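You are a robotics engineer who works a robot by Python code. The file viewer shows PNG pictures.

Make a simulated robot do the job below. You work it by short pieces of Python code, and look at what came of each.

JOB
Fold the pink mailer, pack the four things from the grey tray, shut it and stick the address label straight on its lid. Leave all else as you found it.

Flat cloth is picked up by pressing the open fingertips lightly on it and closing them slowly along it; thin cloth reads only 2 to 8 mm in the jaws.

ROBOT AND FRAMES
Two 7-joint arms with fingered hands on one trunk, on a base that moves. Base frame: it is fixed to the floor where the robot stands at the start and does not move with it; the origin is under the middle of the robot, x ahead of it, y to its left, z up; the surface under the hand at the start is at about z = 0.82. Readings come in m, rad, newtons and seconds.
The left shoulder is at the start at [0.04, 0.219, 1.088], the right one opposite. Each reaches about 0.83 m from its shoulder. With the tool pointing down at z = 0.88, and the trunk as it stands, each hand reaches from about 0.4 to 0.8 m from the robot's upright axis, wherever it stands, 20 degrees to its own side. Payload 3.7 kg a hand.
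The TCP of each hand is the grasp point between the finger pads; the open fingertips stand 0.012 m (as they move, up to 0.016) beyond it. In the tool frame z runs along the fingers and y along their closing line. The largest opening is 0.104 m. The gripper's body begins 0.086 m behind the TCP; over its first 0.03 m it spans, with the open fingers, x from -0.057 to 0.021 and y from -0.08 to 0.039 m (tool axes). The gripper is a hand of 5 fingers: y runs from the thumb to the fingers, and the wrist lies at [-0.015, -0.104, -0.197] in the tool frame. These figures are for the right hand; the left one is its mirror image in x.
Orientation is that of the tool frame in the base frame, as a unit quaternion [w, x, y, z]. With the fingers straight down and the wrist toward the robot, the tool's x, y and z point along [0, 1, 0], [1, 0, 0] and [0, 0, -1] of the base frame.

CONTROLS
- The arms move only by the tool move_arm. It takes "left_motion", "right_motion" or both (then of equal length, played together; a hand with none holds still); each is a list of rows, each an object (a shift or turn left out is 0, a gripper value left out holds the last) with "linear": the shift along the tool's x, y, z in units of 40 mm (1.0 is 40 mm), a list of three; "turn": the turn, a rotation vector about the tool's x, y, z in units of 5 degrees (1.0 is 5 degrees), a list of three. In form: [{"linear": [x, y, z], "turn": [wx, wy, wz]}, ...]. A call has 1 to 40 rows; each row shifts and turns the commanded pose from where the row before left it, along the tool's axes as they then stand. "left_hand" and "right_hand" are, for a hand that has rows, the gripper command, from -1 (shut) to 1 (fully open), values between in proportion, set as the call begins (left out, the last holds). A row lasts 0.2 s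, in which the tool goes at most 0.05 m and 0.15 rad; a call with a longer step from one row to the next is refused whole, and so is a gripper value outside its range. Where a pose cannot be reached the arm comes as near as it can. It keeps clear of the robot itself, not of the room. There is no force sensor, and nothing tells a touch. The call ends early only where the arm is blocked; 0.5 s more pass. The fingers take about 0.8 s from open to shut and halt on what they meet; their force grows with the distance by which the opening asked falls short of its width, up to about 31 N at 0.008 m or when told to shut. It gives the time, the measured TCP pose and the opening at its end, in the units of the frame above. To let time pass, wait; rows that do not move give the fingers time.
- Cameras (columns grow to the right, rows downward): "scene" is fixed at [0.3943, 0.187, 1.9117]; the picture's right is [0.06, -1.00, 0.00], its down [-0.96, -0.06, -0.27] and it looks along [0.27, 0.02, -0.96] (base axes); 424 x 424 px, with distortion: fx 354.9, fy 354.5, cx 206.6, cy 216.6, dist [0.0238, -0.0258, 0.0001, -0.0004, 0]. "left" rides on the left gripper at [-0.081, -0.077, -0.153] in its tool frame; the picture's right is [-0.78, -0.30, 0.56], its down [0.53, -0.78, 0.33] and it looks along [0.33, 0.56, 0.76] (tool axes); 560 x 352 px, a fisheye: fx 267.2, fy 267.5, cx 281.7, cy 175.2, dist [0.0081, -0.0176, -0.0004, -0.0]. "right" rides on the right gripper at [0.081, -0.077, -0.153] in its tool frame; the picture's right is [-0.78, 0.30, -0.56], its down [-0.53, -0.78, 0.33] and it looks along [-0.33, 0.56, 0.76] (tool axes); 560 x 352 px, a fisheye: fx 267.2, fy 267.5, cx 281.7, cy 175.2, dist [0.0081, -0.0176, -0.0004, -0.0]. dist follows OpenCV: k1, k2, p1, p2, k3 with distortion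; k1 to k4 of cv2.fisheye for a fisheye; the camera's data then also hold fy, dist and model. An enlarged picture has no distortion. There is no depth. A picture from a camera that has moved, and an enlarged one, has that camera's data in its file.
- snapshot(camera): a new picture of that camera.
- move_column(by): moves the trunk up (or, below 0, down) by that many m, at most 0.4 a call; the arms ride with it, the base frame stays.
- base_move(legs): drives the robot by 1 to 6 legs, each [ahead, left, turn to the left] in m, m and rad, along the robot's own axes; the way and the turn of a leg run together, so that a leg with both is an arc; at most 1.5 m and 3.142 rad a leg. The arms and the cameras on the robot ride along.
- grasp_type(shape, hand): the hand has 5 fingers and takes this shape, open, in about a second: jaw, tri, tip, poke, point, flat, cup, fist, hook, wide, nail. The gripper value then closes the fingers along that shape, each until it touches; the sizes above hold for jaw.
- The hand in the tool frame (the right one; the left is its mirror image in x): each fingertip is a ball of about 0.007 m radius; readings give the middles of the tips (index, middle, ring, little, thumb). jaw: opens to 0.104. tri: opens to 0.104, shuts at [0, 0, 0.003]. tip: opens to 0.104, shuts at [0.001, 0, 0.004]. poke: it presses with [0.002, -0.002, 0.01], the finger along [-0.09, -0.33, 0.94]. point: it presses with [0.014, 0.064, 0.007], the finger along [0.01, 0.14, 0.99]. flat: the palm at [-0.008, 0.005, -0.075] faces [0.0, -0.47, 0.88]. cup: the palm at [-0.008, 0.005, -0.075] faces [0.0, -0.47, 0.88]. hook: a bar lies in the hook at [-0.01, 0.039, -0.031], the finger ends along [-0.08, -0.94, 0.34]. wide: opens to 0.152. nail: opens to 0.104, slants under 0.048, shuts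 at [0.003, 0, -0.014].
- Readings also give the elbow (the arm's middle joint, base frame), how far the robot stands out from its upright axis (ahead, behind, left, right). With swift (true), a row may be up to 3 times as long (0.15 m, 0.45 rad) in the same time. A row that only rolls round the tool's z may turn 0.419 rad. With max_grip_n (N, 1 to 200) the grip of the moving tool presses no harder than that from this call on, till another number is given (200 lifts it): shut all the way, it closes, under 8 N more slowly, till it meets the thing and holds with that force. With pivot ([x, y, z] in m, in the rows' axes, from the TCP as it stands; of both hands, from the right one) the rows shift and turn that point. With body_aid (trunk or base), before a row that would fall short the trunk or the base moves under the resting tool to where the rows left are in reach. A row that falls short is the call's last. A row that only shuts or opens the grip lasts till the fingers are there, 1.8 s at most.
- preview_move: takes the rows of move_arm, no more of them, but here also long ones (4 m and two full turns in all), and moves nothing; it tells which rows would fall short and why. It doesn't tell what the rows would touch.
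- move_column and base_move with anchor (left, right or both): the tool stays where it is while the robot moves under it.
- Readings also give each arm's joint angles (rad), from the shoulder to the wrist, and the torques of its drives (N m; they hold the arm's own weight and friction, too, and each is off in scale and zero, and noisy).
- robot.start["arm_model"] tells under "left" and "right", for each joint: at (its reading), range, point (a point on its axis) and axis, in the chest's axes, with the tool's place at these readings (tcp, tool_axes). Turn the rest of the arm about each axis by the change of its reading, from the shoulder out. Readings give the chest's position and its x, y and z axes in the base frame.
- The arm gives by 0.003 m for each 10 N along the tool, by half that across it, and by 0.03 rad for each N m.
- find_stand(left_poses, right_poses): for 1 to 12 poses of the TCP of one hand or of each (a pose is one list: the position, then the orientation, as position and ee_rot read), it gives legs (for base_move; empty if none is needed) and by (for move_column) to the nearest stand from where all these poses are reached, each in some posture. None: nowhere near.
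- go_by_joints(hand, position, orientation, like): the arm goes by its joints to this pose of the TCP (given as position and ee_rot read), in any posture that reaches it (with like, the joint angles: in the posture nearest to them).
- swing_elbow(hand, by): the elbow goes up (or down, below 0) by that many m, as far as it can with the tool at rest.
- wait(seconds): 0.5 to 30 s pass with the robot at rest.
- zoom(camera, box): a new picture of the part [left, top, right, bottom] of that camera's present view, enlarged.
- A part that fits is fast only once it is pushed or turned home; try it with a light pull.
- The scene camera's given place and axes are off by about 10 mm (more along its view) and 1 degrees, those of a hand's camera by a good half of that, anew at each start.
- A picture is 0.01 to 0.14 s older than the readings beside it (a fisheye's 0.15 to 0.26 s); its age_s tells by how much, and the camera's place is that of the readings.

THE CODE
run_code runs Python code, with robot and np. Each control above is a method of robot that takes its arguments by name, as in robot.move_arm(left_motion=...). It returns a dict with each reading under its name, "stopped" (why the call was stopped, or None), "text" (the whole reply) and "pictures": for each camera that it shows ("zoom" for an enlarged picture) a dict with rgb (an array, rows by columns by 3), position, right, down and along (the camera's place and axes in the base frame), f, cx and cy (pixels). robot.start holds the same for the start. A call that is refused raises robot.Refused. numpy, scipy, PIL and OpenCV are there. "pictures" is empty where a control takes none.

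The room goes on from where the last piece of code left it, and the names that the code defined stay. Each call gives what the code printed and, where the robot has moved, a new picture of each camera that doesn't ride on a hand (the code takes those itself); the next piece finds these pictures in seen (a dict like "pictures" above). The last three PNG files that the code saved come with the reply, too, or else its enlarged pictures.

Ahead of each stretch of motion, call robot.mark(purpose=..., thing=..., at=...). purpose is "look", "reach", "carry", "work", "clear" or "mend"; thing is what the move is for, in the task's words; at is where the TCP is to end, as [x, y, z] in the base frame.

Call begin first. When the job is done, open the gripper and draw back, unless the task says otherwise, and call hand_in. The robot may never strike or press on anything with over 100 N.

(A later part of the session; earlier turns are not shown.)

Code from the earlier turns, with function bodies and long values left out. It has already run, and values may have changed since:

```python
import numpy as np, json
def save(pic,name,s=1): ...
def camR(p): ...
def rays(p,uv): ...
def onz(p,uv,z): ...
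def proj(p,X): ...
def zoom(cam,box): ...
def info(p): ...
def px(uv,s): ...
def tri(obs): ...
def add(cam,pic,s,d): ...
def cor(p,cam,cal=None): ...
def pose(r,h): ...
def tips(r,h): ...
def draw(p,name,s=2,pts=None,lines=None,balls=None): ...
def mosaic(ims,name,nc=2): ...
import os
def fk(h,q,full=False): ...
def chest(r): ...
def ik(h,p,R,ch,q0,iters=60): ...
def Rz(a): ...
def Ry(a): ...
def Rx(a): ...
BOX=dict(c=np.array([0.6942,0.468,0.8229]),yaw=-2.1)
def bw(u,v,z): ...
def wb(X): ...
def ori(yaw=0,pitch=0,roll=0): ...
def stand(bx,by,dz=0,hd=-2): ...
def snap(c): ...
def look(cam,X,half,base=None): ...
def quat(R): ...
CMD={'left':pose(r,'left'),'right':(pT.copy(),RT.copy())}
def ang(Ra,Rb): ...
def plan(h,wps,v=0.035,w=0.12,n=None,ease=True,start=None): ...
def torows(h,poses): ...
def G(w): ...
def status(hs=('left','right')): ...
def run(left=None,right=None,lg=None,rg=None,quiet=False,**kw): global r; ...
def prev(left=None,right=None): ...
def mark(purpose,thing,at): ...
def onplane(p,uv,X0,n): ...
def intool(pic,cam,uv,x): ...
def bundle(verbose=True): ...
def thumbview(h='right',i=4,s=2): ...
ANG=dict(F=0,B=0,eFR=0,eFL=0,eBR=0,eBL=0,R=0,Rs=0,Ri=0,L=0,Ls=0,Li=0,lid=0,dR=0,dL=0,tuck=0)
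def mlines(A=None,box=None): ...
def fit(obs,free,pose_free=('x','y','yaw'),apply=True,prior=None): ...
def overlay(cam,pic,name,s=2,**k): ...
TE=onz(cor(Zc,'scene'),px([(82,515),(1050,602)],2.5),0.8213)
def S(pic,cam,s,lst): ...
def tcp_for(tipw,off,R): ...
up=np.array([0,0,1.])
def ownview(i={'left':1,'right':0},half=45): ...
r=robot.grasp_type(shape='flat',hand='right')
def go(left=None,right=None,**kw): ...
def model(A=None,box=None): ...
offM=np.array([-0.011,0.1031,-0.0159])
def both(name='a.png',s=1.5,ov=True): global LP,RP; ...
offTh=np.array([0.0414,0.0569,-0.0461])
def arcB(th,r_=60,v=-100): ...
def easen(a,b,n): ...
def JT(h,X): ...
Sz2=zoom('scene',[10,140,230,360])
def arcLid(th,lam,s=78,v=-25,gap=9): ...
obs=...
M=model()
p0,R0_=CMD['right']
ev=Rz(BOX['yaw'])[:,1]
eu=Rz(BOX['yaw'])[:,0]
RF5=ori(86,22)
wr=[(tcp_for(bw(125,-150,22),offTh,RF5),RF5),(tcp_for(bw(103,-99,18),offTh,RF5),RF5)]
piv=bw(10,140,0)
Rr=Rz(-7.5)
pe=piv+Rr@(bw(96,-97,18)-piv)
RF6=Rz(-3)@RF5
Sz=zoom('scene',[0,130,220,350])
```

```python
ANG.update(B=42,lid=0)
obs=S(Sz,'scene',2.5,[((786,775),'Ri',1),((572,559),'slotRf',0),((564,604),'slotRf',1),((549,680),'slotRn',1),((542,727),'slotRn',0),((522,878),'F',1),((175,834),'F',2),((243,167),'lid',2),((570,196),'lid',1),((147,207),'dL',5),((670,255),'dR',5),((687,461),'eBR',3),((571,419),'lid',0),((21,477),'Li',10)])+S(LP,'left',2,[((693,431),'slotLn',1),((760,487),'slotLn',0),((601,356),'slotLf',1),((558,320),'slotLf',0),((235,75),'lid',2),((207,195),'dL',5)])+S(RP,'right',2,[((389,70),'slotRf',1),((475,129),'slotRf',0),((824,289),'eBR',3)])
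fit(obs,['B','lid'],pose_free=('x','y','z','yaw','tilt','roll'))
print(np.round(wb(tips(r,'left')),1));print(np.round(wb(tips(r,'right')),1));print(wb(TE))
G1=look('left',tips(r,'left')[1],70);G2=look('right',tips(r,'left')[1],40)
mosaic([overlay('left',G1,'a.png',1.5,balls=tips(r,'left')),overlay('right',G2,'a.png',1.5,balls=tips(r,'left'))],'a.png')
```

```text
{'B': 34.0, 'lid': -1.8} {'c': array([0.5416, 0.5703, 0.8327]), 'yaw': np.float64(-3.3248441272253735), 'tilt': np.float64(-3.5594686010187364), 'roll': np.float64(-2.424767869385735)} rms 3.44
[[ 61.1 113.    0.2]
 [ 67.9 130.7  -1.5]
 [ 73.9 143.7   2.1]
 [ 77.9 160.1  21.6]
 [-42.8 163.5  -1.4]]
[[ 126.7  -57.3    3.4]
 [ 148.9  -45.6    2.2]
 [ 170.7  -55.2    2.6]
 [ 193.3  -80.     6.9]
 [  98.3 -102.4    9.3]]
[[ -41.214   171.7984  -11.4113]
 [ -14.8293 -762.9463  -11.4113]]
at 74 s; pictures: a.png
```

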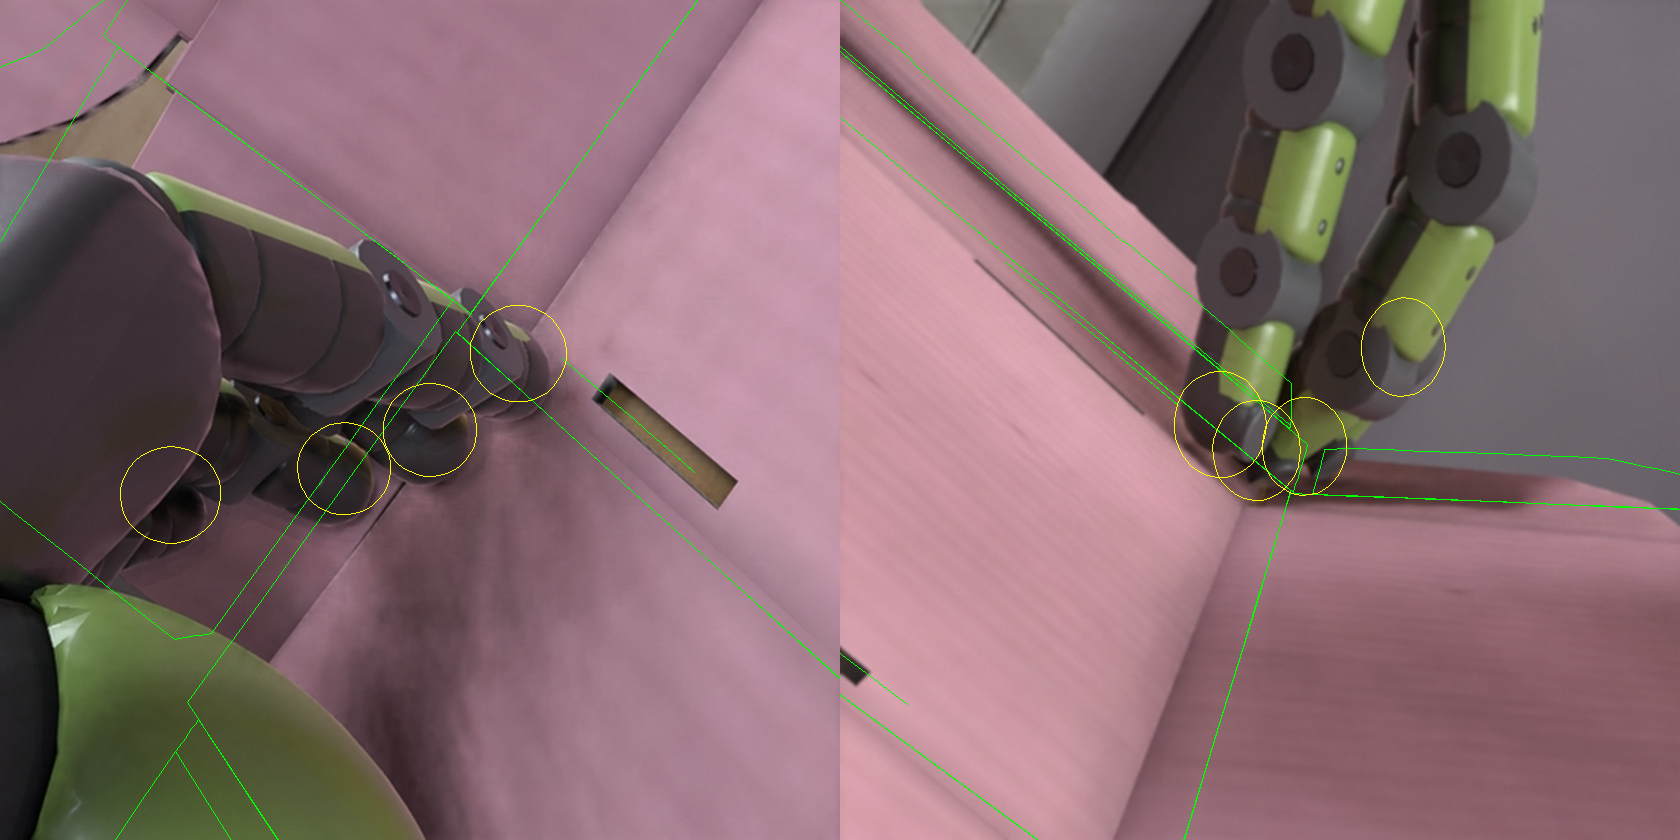

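```python
import time
ims=[]
for i in range(4):
    z=robot.zoom(camera='scene',box=[0,130,220,350]);print(z.get('time_s'),z['text'][:60]);ims.append(overlay('scene',z['pictures']['zoom'],'a.png',1.8));time.sleep(0.7)
mosaic(ims,'b.png');os.remove('a.png')
```

```text
None 1.93 times; it has an f, cx and cy of its own
None 1.93 times; it has an f, cx and cy of its own
None 1.93 times; it has an f, cx and cy of its own
None 1.93 times; it has an f, cx and cy of its own
at 80 s; pictures: b.png
```

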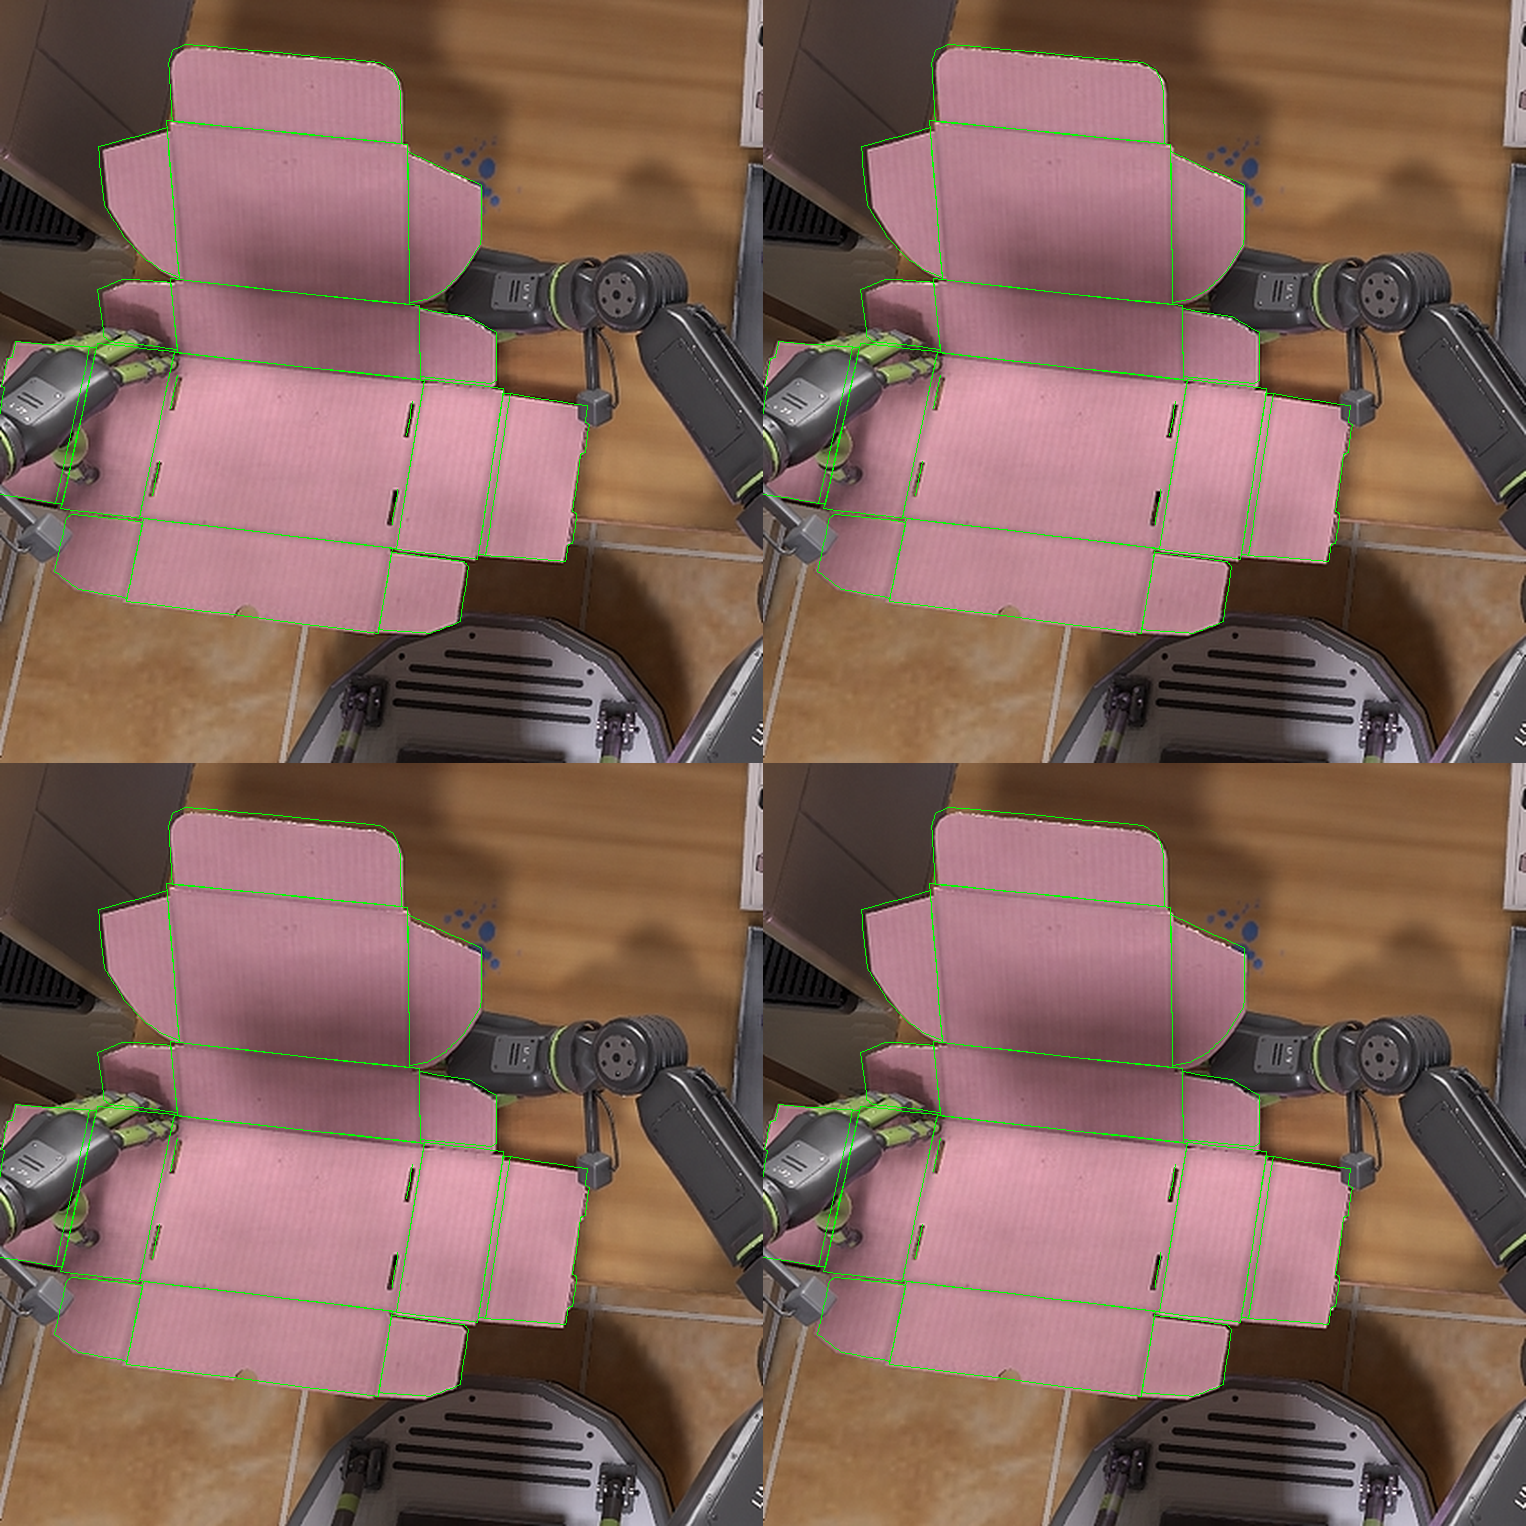

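```python
BOX.pop('tilt');BOX.pop('roll');BOX['c'][2]=0.8233
p0,R0_=CMD['right'];ev=Rz(BOX['yaw'])[:,1];eu=Rz(BOX['yaw'])[:,0]
mark('mend','pink mailer',p0+eu*0.035)
go(right=plan('right',[(p0+eu*0.035-up*0.002-ev*0.004,R0_)],n=5))
Sz=zoom('scene',[0,130,220,350]);overlay('scene',Sz,'a.png',2)
p0,R0_=CMD['left']
RLf=ori(-50,10);offML=offM*[-1,1,1]
pS=tcp_for(bw(22,10,85),offML,RLf)
pl=plan('left',[(p0+up*0.02-eu*0.004,R0_),(pS,RLf)],v=0.025)
print(wb(pS));mark('reach','pink mailer base',pS)
go(left=pl)
Sz=zoom('scene',[0,130,220,350]);overlay('scene',Sz,'b.png',2.5);
```

```text
t 81.6
left box [ 10.1 142.    8.3] err mm [0.3 3.  2.5] deg [-0.1 -0.4 -0. ] w 0.0937 q [ 0.92  1.46 -1.13  2.32  1.02 -0.88  0.59] tq [4.01, 3.79, 2.03, 0.7, -0.2, 0.27, -0.08]
right box [ 174.2 -140.5  -47.6] err mm [-1.4  0.8  0.5] deg [0.  0.1 0.6] w 0.0962 q [ 1.06  0.41 -1.15  1.06  2.05 -1.05 -1.31] tq [17.1, 1.03, 5.29, 2.76, 0.79, 0.31, 0.21]
[-49.9163  78.5936  51.4384]
t 84.6
left box [-51.1  79.6  51.3] err mm [-1.1  1.  -0.1] deg [-0.3 -0.  -0.1] w 0.104 q [ 0.92  1.6  -1.09  2.47  1.47 -0.62 -0.03] tq [4.63, 4.18, 3.57, 0.79, -0.02, 1.03, -0.04]
right box [ 174.3 -140.7  -48. ] err mm [-1.3  0.6  0.1] deg [-0.1  0.1  0.5] w 0.0962 q [ 1.06  0.41 -1.15  1.06  2.05 -1.05 -1.31] tq [16.57, 1.33, 5.22, 2.51, 0.86, 0.27, 0.16]
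at 85 s; pictures: scene, a.png, b.png
```

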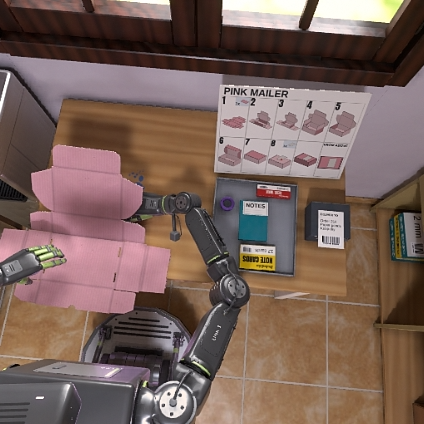

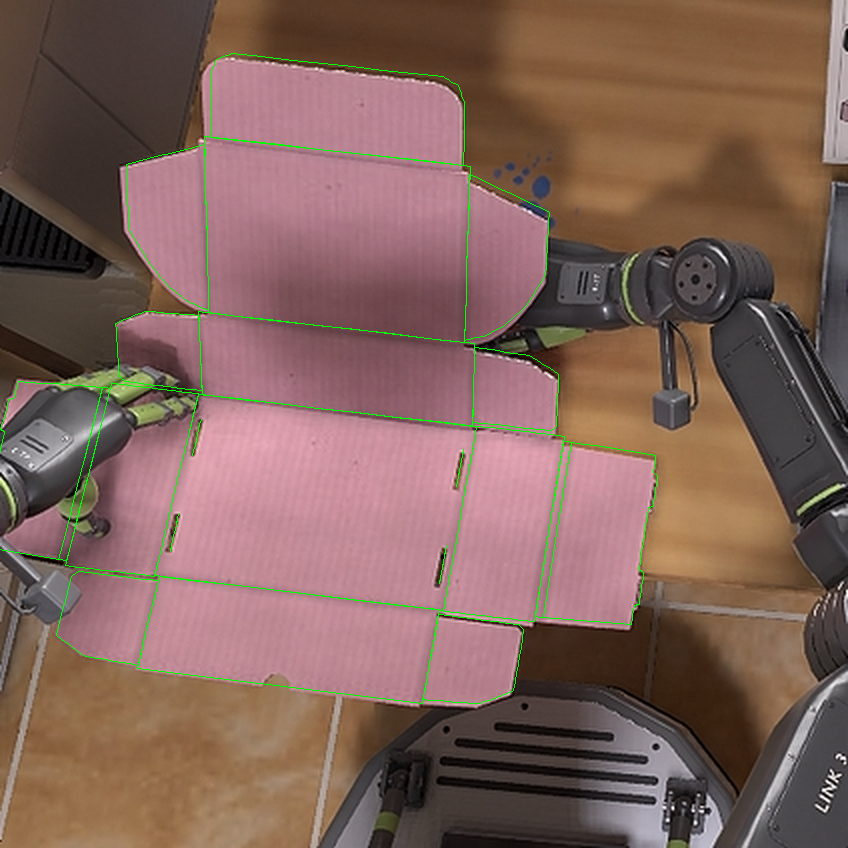

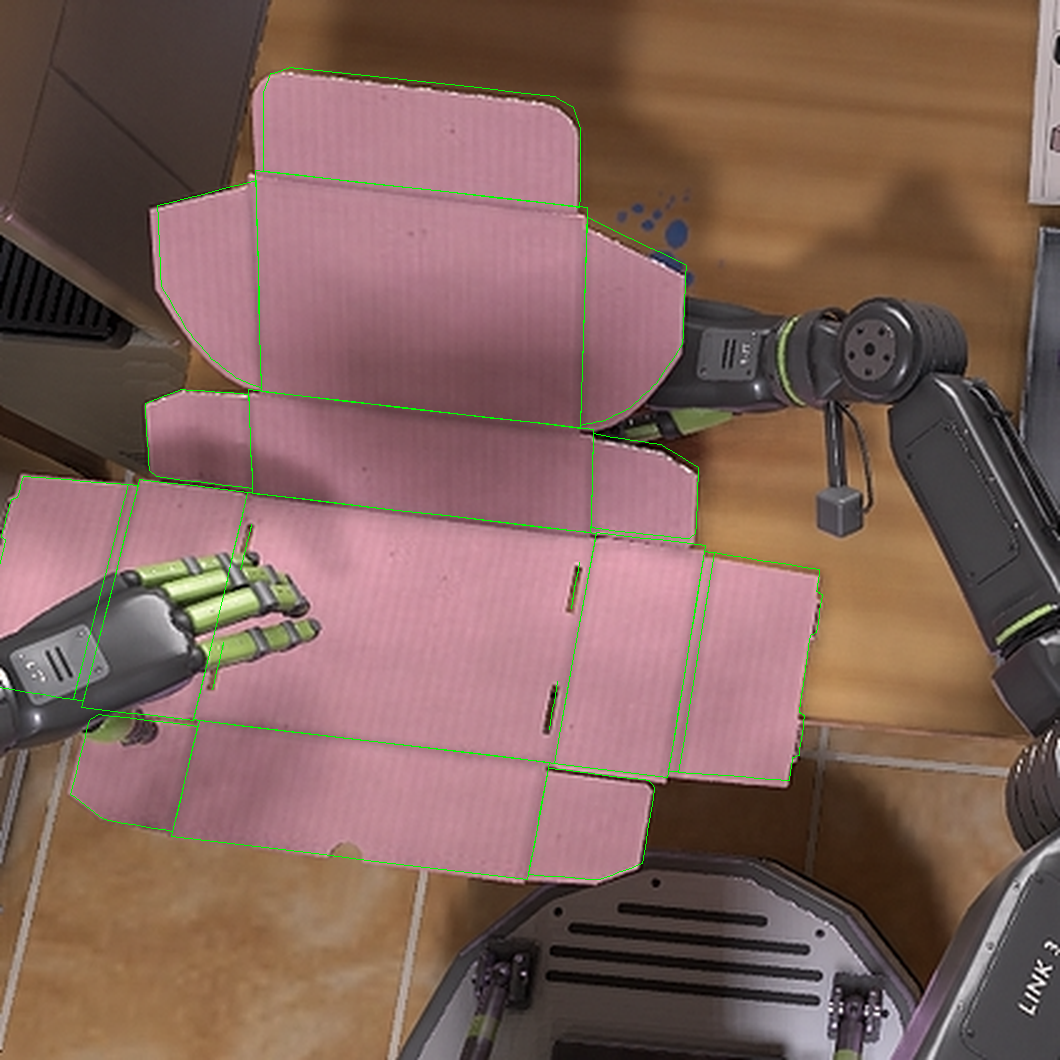

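```python
ANG.update(B=35,lid=0)
fit(S(Sz,'scene',2.5,[((789,786),'Ri',1),((818,576),'Ri',10),((577,568),'slotRf',0),((548,733),'slotRn',0),((528,882),'F',1),((172,837),'F',2),((250,175),'lid',2),((587,215),'lid',1),((149,208),'dL',5),((685,275),'dR',5),((696,472),'eBR',3),((21,477),'Li',10),((146,404),'eBL',3)]),['B','lid'])
print(wb(TE))
eu=Rz(BOX['yaw'])[:,0];ev=Rz(BOX['yaw'])[:,1]
RH3=ori(-90,1.0);ph=bw(10,38,-1)
pl=plan('left',[(bw(0,48,32),ori(-80,3)),(bw(10,38,13),RH3),(ph,RH3)],v=0.02,w=0.11)
offLit=np.array([-0.0553,0.076,-0.037])
def arcF(th,r_=58,v=-92,gap=9):
    t=np.radians(th);return bw(-75-r_*np.cos(t)-gap*np.sin(t),v,r_*np.sin(t)-gap*np.cos(t))
RFa=ori(86,37)
p0,R0_=CMD['right']
wr=[(p0-ev*0.10+up*0.002,R0_),(tcp_for(bw(90,-250,60),offLit,ori(88,22)),ori(88,22)),(tcp_for(bw(-70,-240,50),offLit,ori(86,28)),ori(86,28)),(tcp_for(bw(-128,-228,-5),offLit,RFa),RFa),(tcp_for(bw(-133,-195,-30),offLit,RFa),RFa),(tcp_for(arcF(-8),offLit,RFa),RFa)]
pr=plan('right',wr,v=0.035)
prev(left=pl,right=pr)
```

```text
{'B': 34.7, 'lid': 1.5} {'c': array([0.5399, 0.5707, 0.8233]), 'yaw': np.float64(-3.6788257988622837)} rms 1.41
[[ -40.5577  171.271    -2.    ]
 [  -8.3985 -763.2928   -2.    ]]
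24 rows: every row is in reach
left fingertips at the last pose, as now bent (base frame): [[0.542, 0.55, 0.821], [0.559, 0.549, 0.82], [0.575, 0.548, 0.824], [0.591, 0.55, 0.843], [0.556, 0.668, 0.82]]
right fingertips at the last pose, as now bent (base frame): [[0.339, 0.518, 0.807], [0.362, 0.526, 0.81], [0.383, 0.514, 0.808], [0.401, 0.486, 0.805], [0.303, 0.477, 0.802]]
at 85 s; pictures: scene
```

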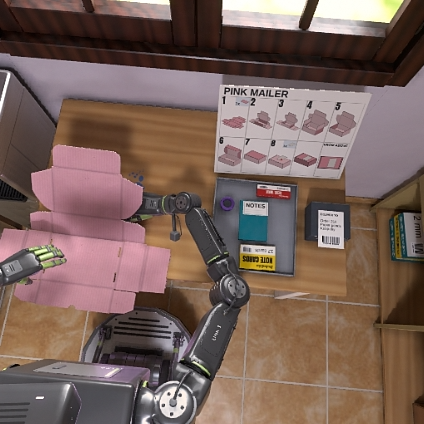

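```python
mark('reach','pink mailer base',ph)
go(left=pl)
wr=[(p0-ev*0.07+up*0.003,R0_),(p0-ev*0.142+up*0.02-eu*0.01,R0_),(tcp_for(bw(100,-250,60),offLit,ori(88,22)),ori(88,22)),(tcp_for(bw(-65,-243,52),offLit,ori(86,28)),ori(86,28)),(tcp_for(bw(-125,-238,0),offLit,RFa),RFa),(tcp_for(bw(-133,-222,-32),offLit,RFa),RFa),(tcp_for(arcF(-14),offLit,RFa),RFa)]
pr=plan('right',wr,v=0.038)
mark('reach','pink mailer front wall',pr[-1][0])
go(right=pr)
print(np.round(wb(tips(r,'right')),1));print(np.round(wb(tips(r,'left')),1))
both(s=2);Sz=zoom('scene',[0,150,220,370]);overlay('scene',Sz,'b.png',2.5);
```

```text
t 87.1
left box [10.4 38.   9.1] err mm [ 0.4  0.  10.1] deg [-1.  -0.3  0. ] w 0.1029 q [ 1.05  1.04 -1.13  1.96  1.81 -1.16 -0.83] tq [5.19, 1.9, 0.83, -0.24, -0.98, -0.2, -0.38]
right box [ 176.6 -140.1  -48.2] err mm [-1.6  0.3 -0.1] deg [0.  0.  0.6] w 0.0962 q [ 1.06  0.41 -1.15  1.06  2.05 -1.05 -1.31] tq [16.83, 0.37, 5.64, 2.26, 0.92, 0.18, 0.13]
t 93.1
left box [ 8.6 38.5  9.5] err mm [-1.4  0.5 10.5] deg [-1.  -0.8  0. ] w 0.0969 q [ 1.05  1.04 -1.13  1.97  1.8  -1.16 -0.84] tq [4.77, 1.32, 0.83, 0.3, -0.59, 0.09, -0.24]
right box [-188.1 -129.   -98.2] err mm [-1.1 -2.6 -0.1] deg [-0.2 -0.2  0.4] w 0.0962 q [ 0.52  0.98 -1.62  2.24  2.19 -0.02 -1.7 ] tq [5.35, 4.04, 2.77, 5.06, -0.01, -0.16, 0.17]
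[[-195.5  -66.2  -20.5]
 [-172.4  -56.4  -18.5]
 [-151.4  -67.2  -20.6]
 [-130.7  -93.9  -22.8]
 [-228.5 -109.6  -27.1]]
[[  1.5 -20.    8.9]
 [ 19.9 -22.    7.4]
 [ 36.2 -21.3  11.4]
 [ 51.1 -17.9  31. ]
 [  8.7  97.6   5.7]]
at 96 s; pictures: scene, a.png, b.png
```

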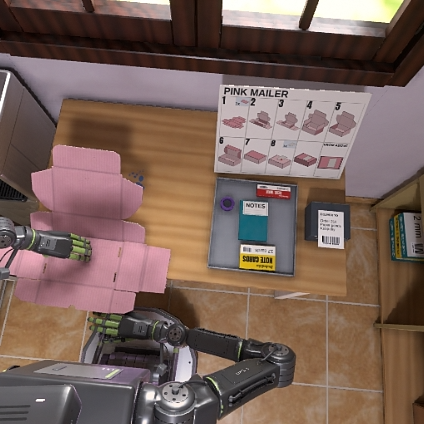

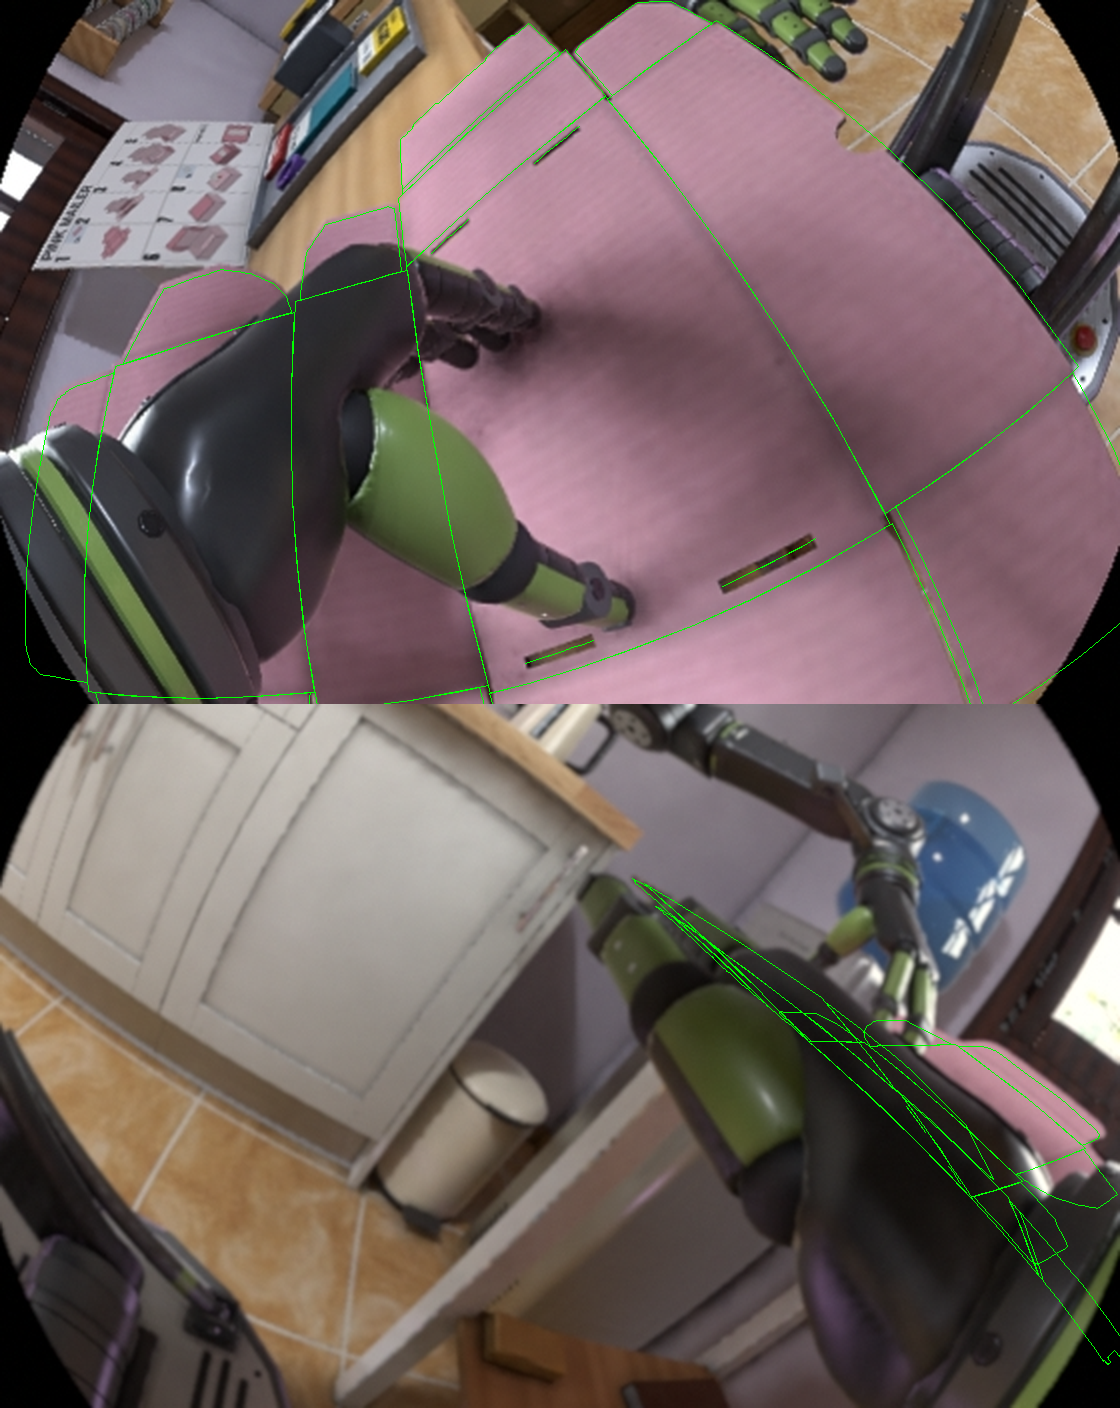

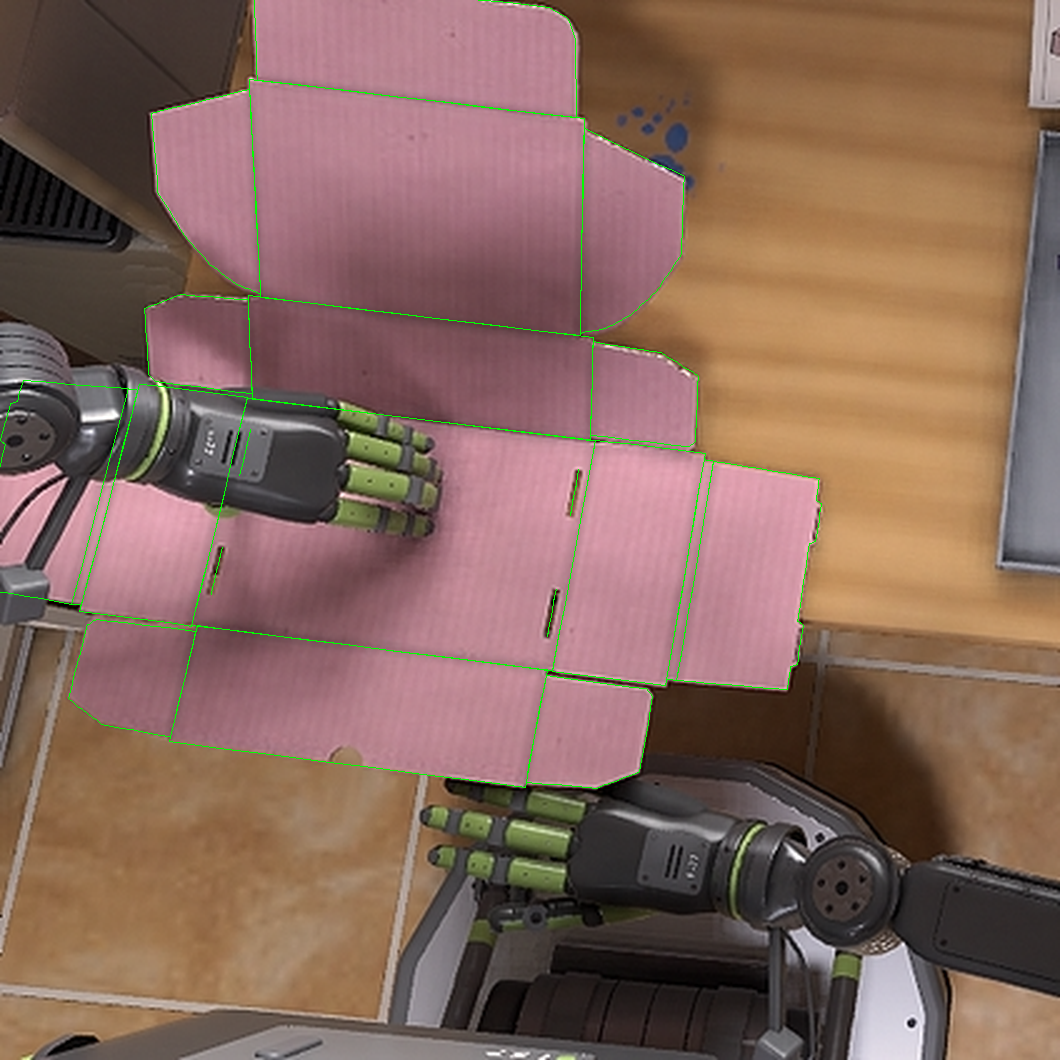

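```python
def RFf(t): return ori(86,np.interp(t,[0,40,100],[37,33,24]))
pr=[(tcp_for(arcF(t),offLit,RFf(t)),RFf(t)) for t in easen(-14,116,15)]
mark('work','pink mailer front wall',pr[-1][0])
go(right=pr)
print(np.round(wb(tips(r,'right')),1)[3])
ANG.update(F=110);Sz=zoom('scene',[0,170,200,370]);overlay('scene',Sz,'a.png',2.5);LPa=snap('left');overlay('left',LPa,'c.png',2)
pr=[(tcp_for(arcF(t,60),offLit,RFf(100)),RFf(100)) for t in easen(116,62,6)]
mark('clear','pink mailer front wall',pr[-1][0])
go(right=pr)
ANG.update(F=80);Sz2=zoom('scene',[0,170,200,370]);overlay('scene',Sz2,'b.png',2.5);LP=snap('left')
```

```text
t 99.3
left box [13.7 37.5  8.8] err mm [ 3.7 -0.5  9.8] deg [-0.6 -0.9  0.7] w 0.0951 q [ 1.05  1.04 -1.13  1.97  1.79 -1.15 -0.82] tq [4.24, 1.78, -0.04, 1.2, -0.3, -0.94, -0.35]
right box [-118.3 -144.4   -8.1] err mm [-1.7 -2.   0.5] deg [ 0.1 -1.   0.7] w 0.0962 q [ 1.7   0.81 -2.36  2.43  2.68  0.22 -1.52] tq [9.43, 1.03, 4.36, 0.73, -0.06, 0.69, 0.36]
[-59.9 -92.7  64.8]
Traceback (most recent call last):
  File "code56", line 9, in <module>
    go(right=pr)
    ~~^^^^^^^^^^
  File "code34", line 7, in go
    if 'every row is in reach' not in t: raise RuntimeError('preview: '+t)
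                                         ^^^^^^^^^^^^^^^^^^^^^^^^^^^^^^^^^
RuntimeError: preview: right hand would fall short: row 4, 5 (row 4: joint 4 at its end (1 is at the shoulder); short by 0.009 m and 0.0 rad; the last pose is in reach with the trunk moved by 0.05 m; with body_aid the robot looks for a place from which the rows are in reach)
right fingertips at the last pose, as now bent (base frame): [[0.359, 0.516, 0.868], [0.382, 0.524, 0.868], [0.402, 0.512, 0.868], [0.421, 0.484, 0.868], [0.323, 0.476, 0.872]]
at 101 s; pictures: scene, a.png, c.png
```

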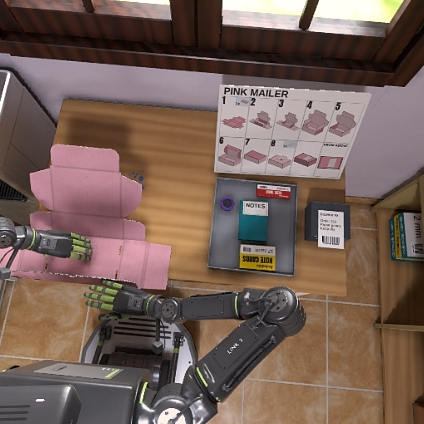

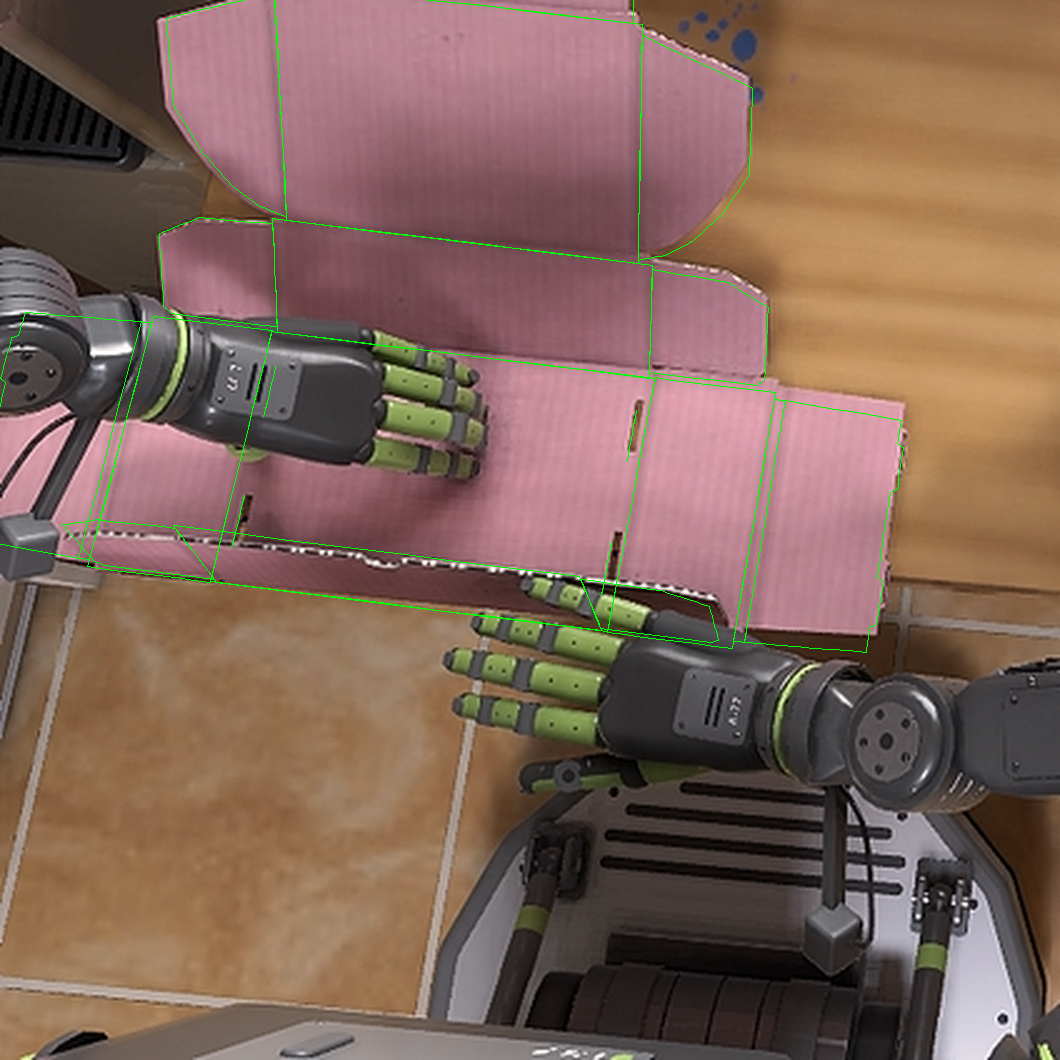

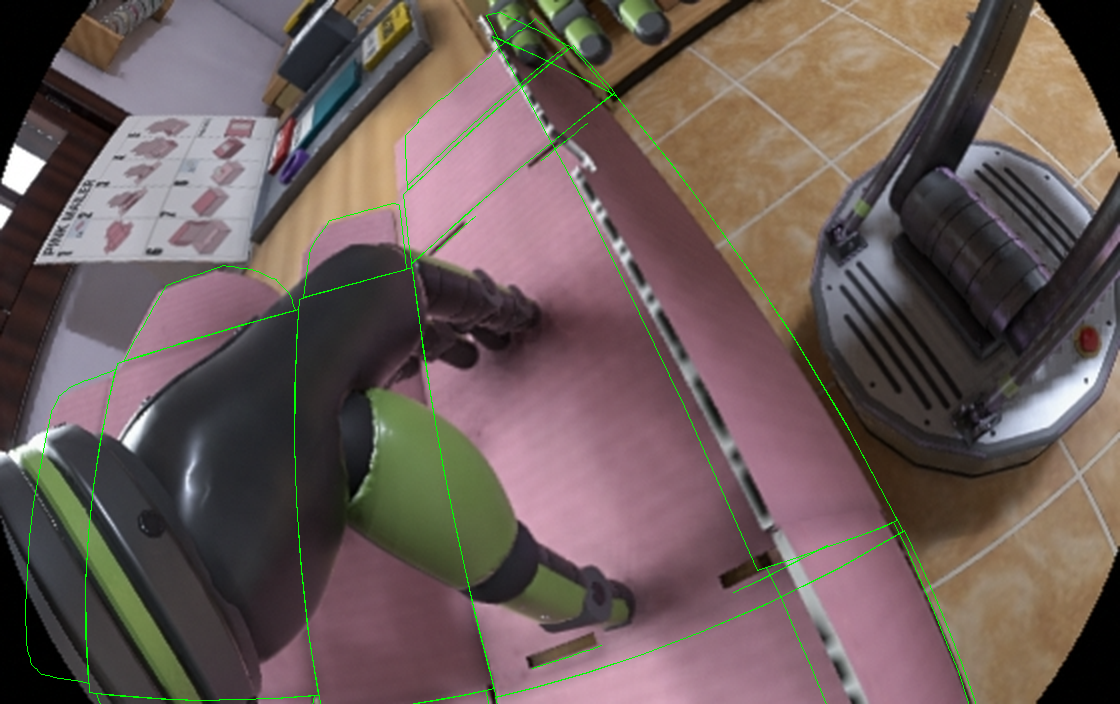

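```python
ANG.update(F=105)
fit(S(Sz,'scene',2.5,[((876,634),'Ri',1),((905,404),'Ri',10),((640,402),'slotRf',0),((632,450),'slotRf',1),((618,533),'slotRn',1),((249,495),'slotLn',1)])+S(LPa,'left',2,[((771,531),'F',2),((721,581),'slotLn',1),((528,661),'slotLf',0),((595,640),'slotLf',1)]),['F'])
p0,R0_=CMD['right'];eu=Rz(BOX['yaw'])[:,0];ev=Rz(BOX['yaw'])[:,1]
pr=plan('right',[(p0-eu*0.022-ev*0.012-up*0.002,R0_),(p0-eu*0.045-ev*0.045-up*0.01,R0_)],n=5)
mark('clear','pink mailer front wall',pr[-1][0])
go(right=pr)
ANG.update(F=80);Sz2=zoom('scene',[0,170,200,370]);overlay('scene',Sz2,'b.png',2.5);LP=snap('left');overlay('left',LP,'c.png',2);
```

```text
{'F': 104.8} {'c': array([0.5435, 0.5676, 0.8233]), 'yaw': np.float64(-2.329631501378452)} rms 0.99
Traceback (most recent call last):
  File "code57", line 6, in <module>
    go(right=pr)
    ~~^^^^^^^^^^
  File "code34", line 7, in go
    if 'every row is in reach' not in t: raise RuntimeError('preview: '+t)
                                         ^^^^^^^^^^^^^^^^^^^^^^^^^^^^^^^^^
RuntimeError: preview: right hand would fall short: row 4 (row 4: joint 4 at its end (1 is at the shoulder); short by 0.016 m and 0.0 rad; the last pose is in reach with the trunk moved by 0.05 m; with body_aid the robot looks for a place from which the rows are in reach)
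right fingertips at the last pose, as now bent (base frame): [[0.365, 0.47, 0.866], [0.389, 0.478, 0.865], [0.409, 0.466, 0.866], [0.428, 0.437, 0.865], [0.33, 0.429, 0.87]]
at 101 s; pictures: scene
```

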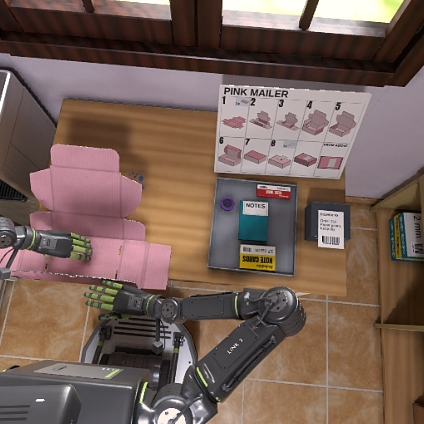

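```python
pr=[(tcp_for(arcF(t,58),offLit,ori(86,pp)),ori(86,pp)) for t,pp in zip(easen(112,58,7),easen(24,35,7))]
mark('clear','pink mailer front wall',pr[-1][0])
go(right=pr)
print(np.round(wb(tips(r,'right')),1)[3])
ANG.update(F=80);Sz2=zoom('scene',[0,170,200,370]);overlay('scene',Sz2,'b.png',2.5);LP=snap('left');overlay('left',LP,'c.png',2);
```

```text
t 103.8
left box [ 8.2 40.   8.7] err mm [ 1.1 -0.7  9.7] deg [-0.9 -0.8  0.5] w 0.0953 q [ 1.05  1.04 -1.13  1.97  1.8  -1.15 -0.83] tq [4.8, 2.45, 0.29, 0.23, -0.68, -0.83, -0.32]
right box [-171.6 -130.2  -31.2] err mm [-0.2 -1.1 -1.7] deg [-0.3 -0.   0.4] w 0.0962 q [ 1.19  0.98 -2.1   2.42  2.21  0.14 -1.41] tq [8.08, 1.79, 3.33, 4.25, -0.12, 0.3, 0.14]
[-114.5  -92.    44. ]
at 105 s; pictures: scene, b.png, c.png
```

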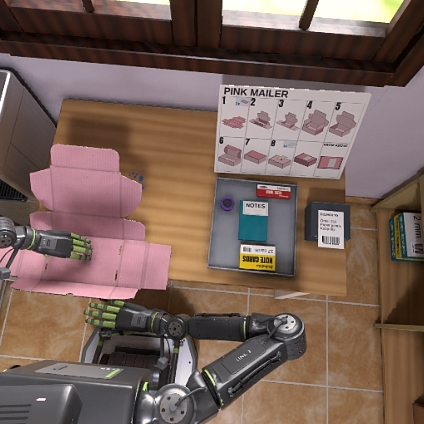

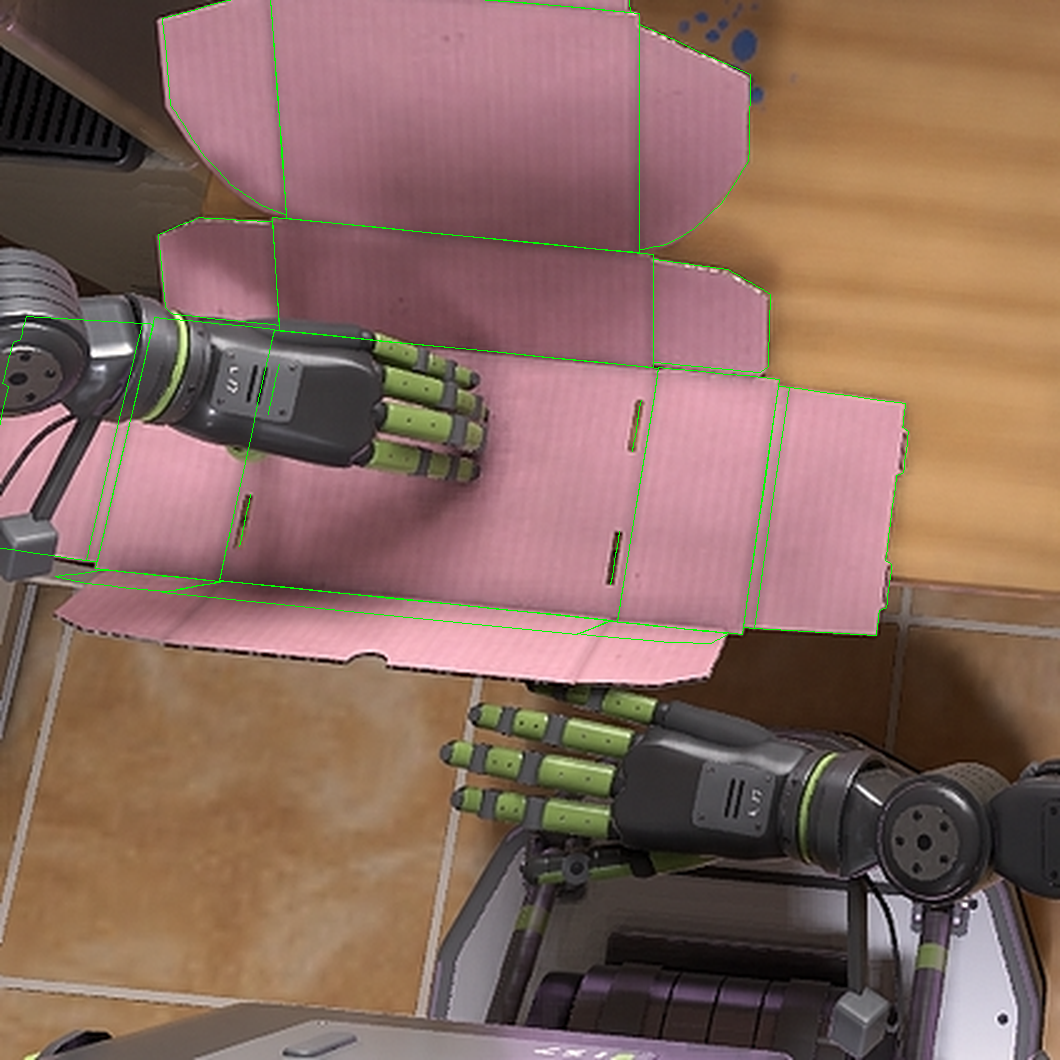

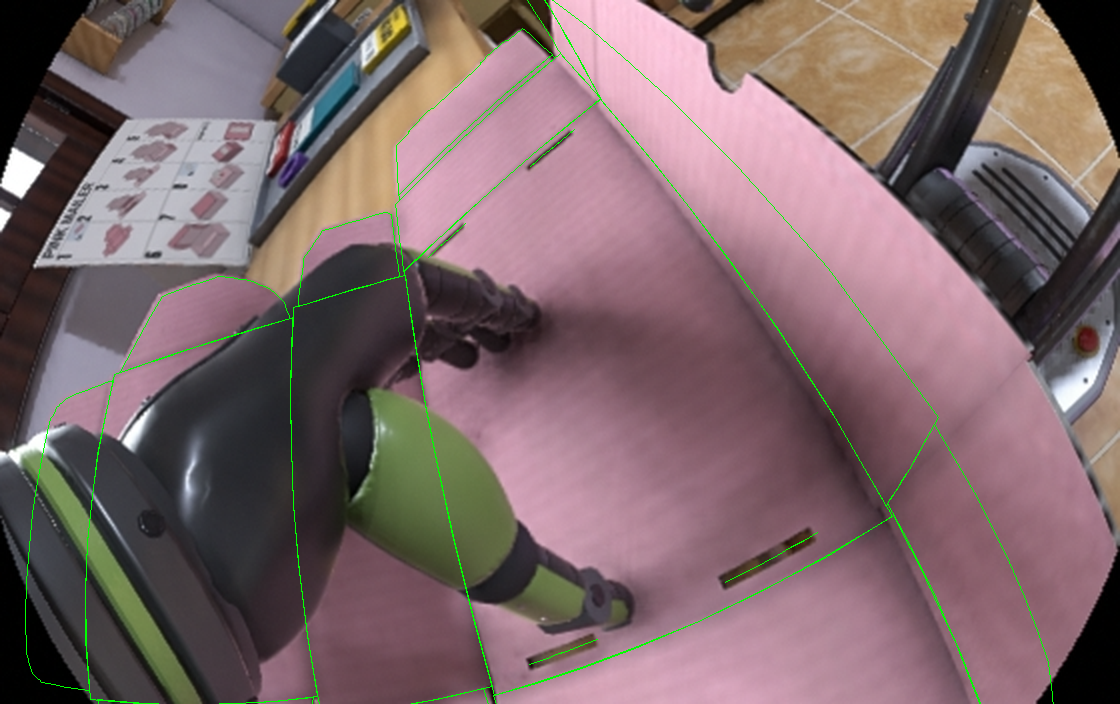

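```python
ANG.update(F=60)
fit(S(Sz2,'scene',2.5,[((575,682),'F',1),((161,644),'F',2)])+S(LP,'left',2,[((1033,353),'F',2)]),['F'],pose_free=())
G1=look('left',tips(r,'right')[3],45);G2=look('right',bw(-105,-140,55),70)
mosaic([overlay('left',G1,'a.png',1.5,balls=tips(r,'right')),overlay('right',G2,'a.png',1.5,balls=tips(r,'right'))],'a.png')
```

```text
{'F': 58.5} {'c': array([0.5435, 0.5676, 0.8233]), 'yaw': np.float64(-2.329631501378452)} rms 1.66
at 107 s; pictures: a.png
```

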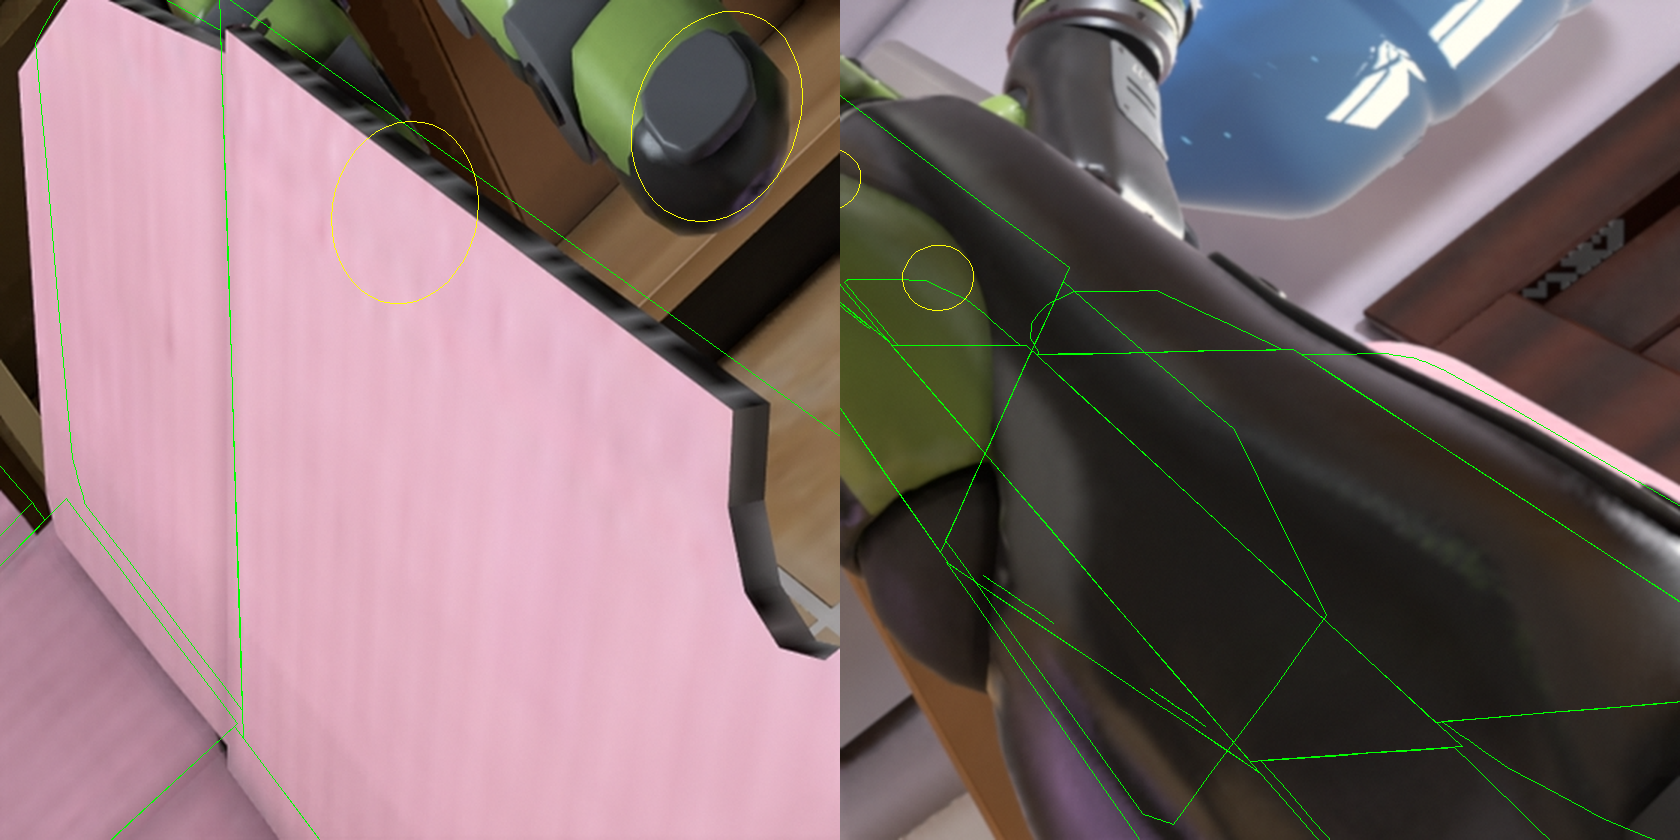

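```python
pr=[(tcp_for(arcF(t,58),offLit,ori(86,36)),ori(86,36)) for t in easen(58,18,5)]
mark('clear','pink mailer front wall',pr[-1][0])
go(right=pr)
def frontangle():
    """front wall angle from the pink edge in the left camera, at the wall's left top corner region"""
    P=snap('left');return P
ims=[];ANG.update(F=45)
for i in range(3):
    z=robot.snapshot(camera='left');ims.append(overlay('left',z['pictures']['left'],'a.png',1.5));time.sleep(1.2)
ims.append(overlay('scene',zoom('scene',[0,170,200,370]),'a.png',1.25))
mosaic(ims,'b.png');os.remove('a.png');LP=z['pictures']['left']
```

```text
t 109.1
left box [ 8.5 40.1  8.8] err mm [ 1.3 -0.5  9.8] deg [-1.  -0.9  0.2] w 0.0953 q [ 1.05  1.04 -1.13  1.97  1.8  -1.15 -0.83] tq [4.46, 2.4, 0.44, 0.45, -0.58, -0.82, -0.3]
right box [-190.9 -128.1  -66.1] err mm [ 0.  -0.3 -0.9] deg [-0.2  0.   0.3] w 0.0962 q [ 0.86  1.   -1.9   2.35  2.1   0.08 -1.48] tq [6.96, 3.15, 2.78, 4.72, -0.08, 0.19, 0.14]
at 115 s; pictures: scene, b.png
```

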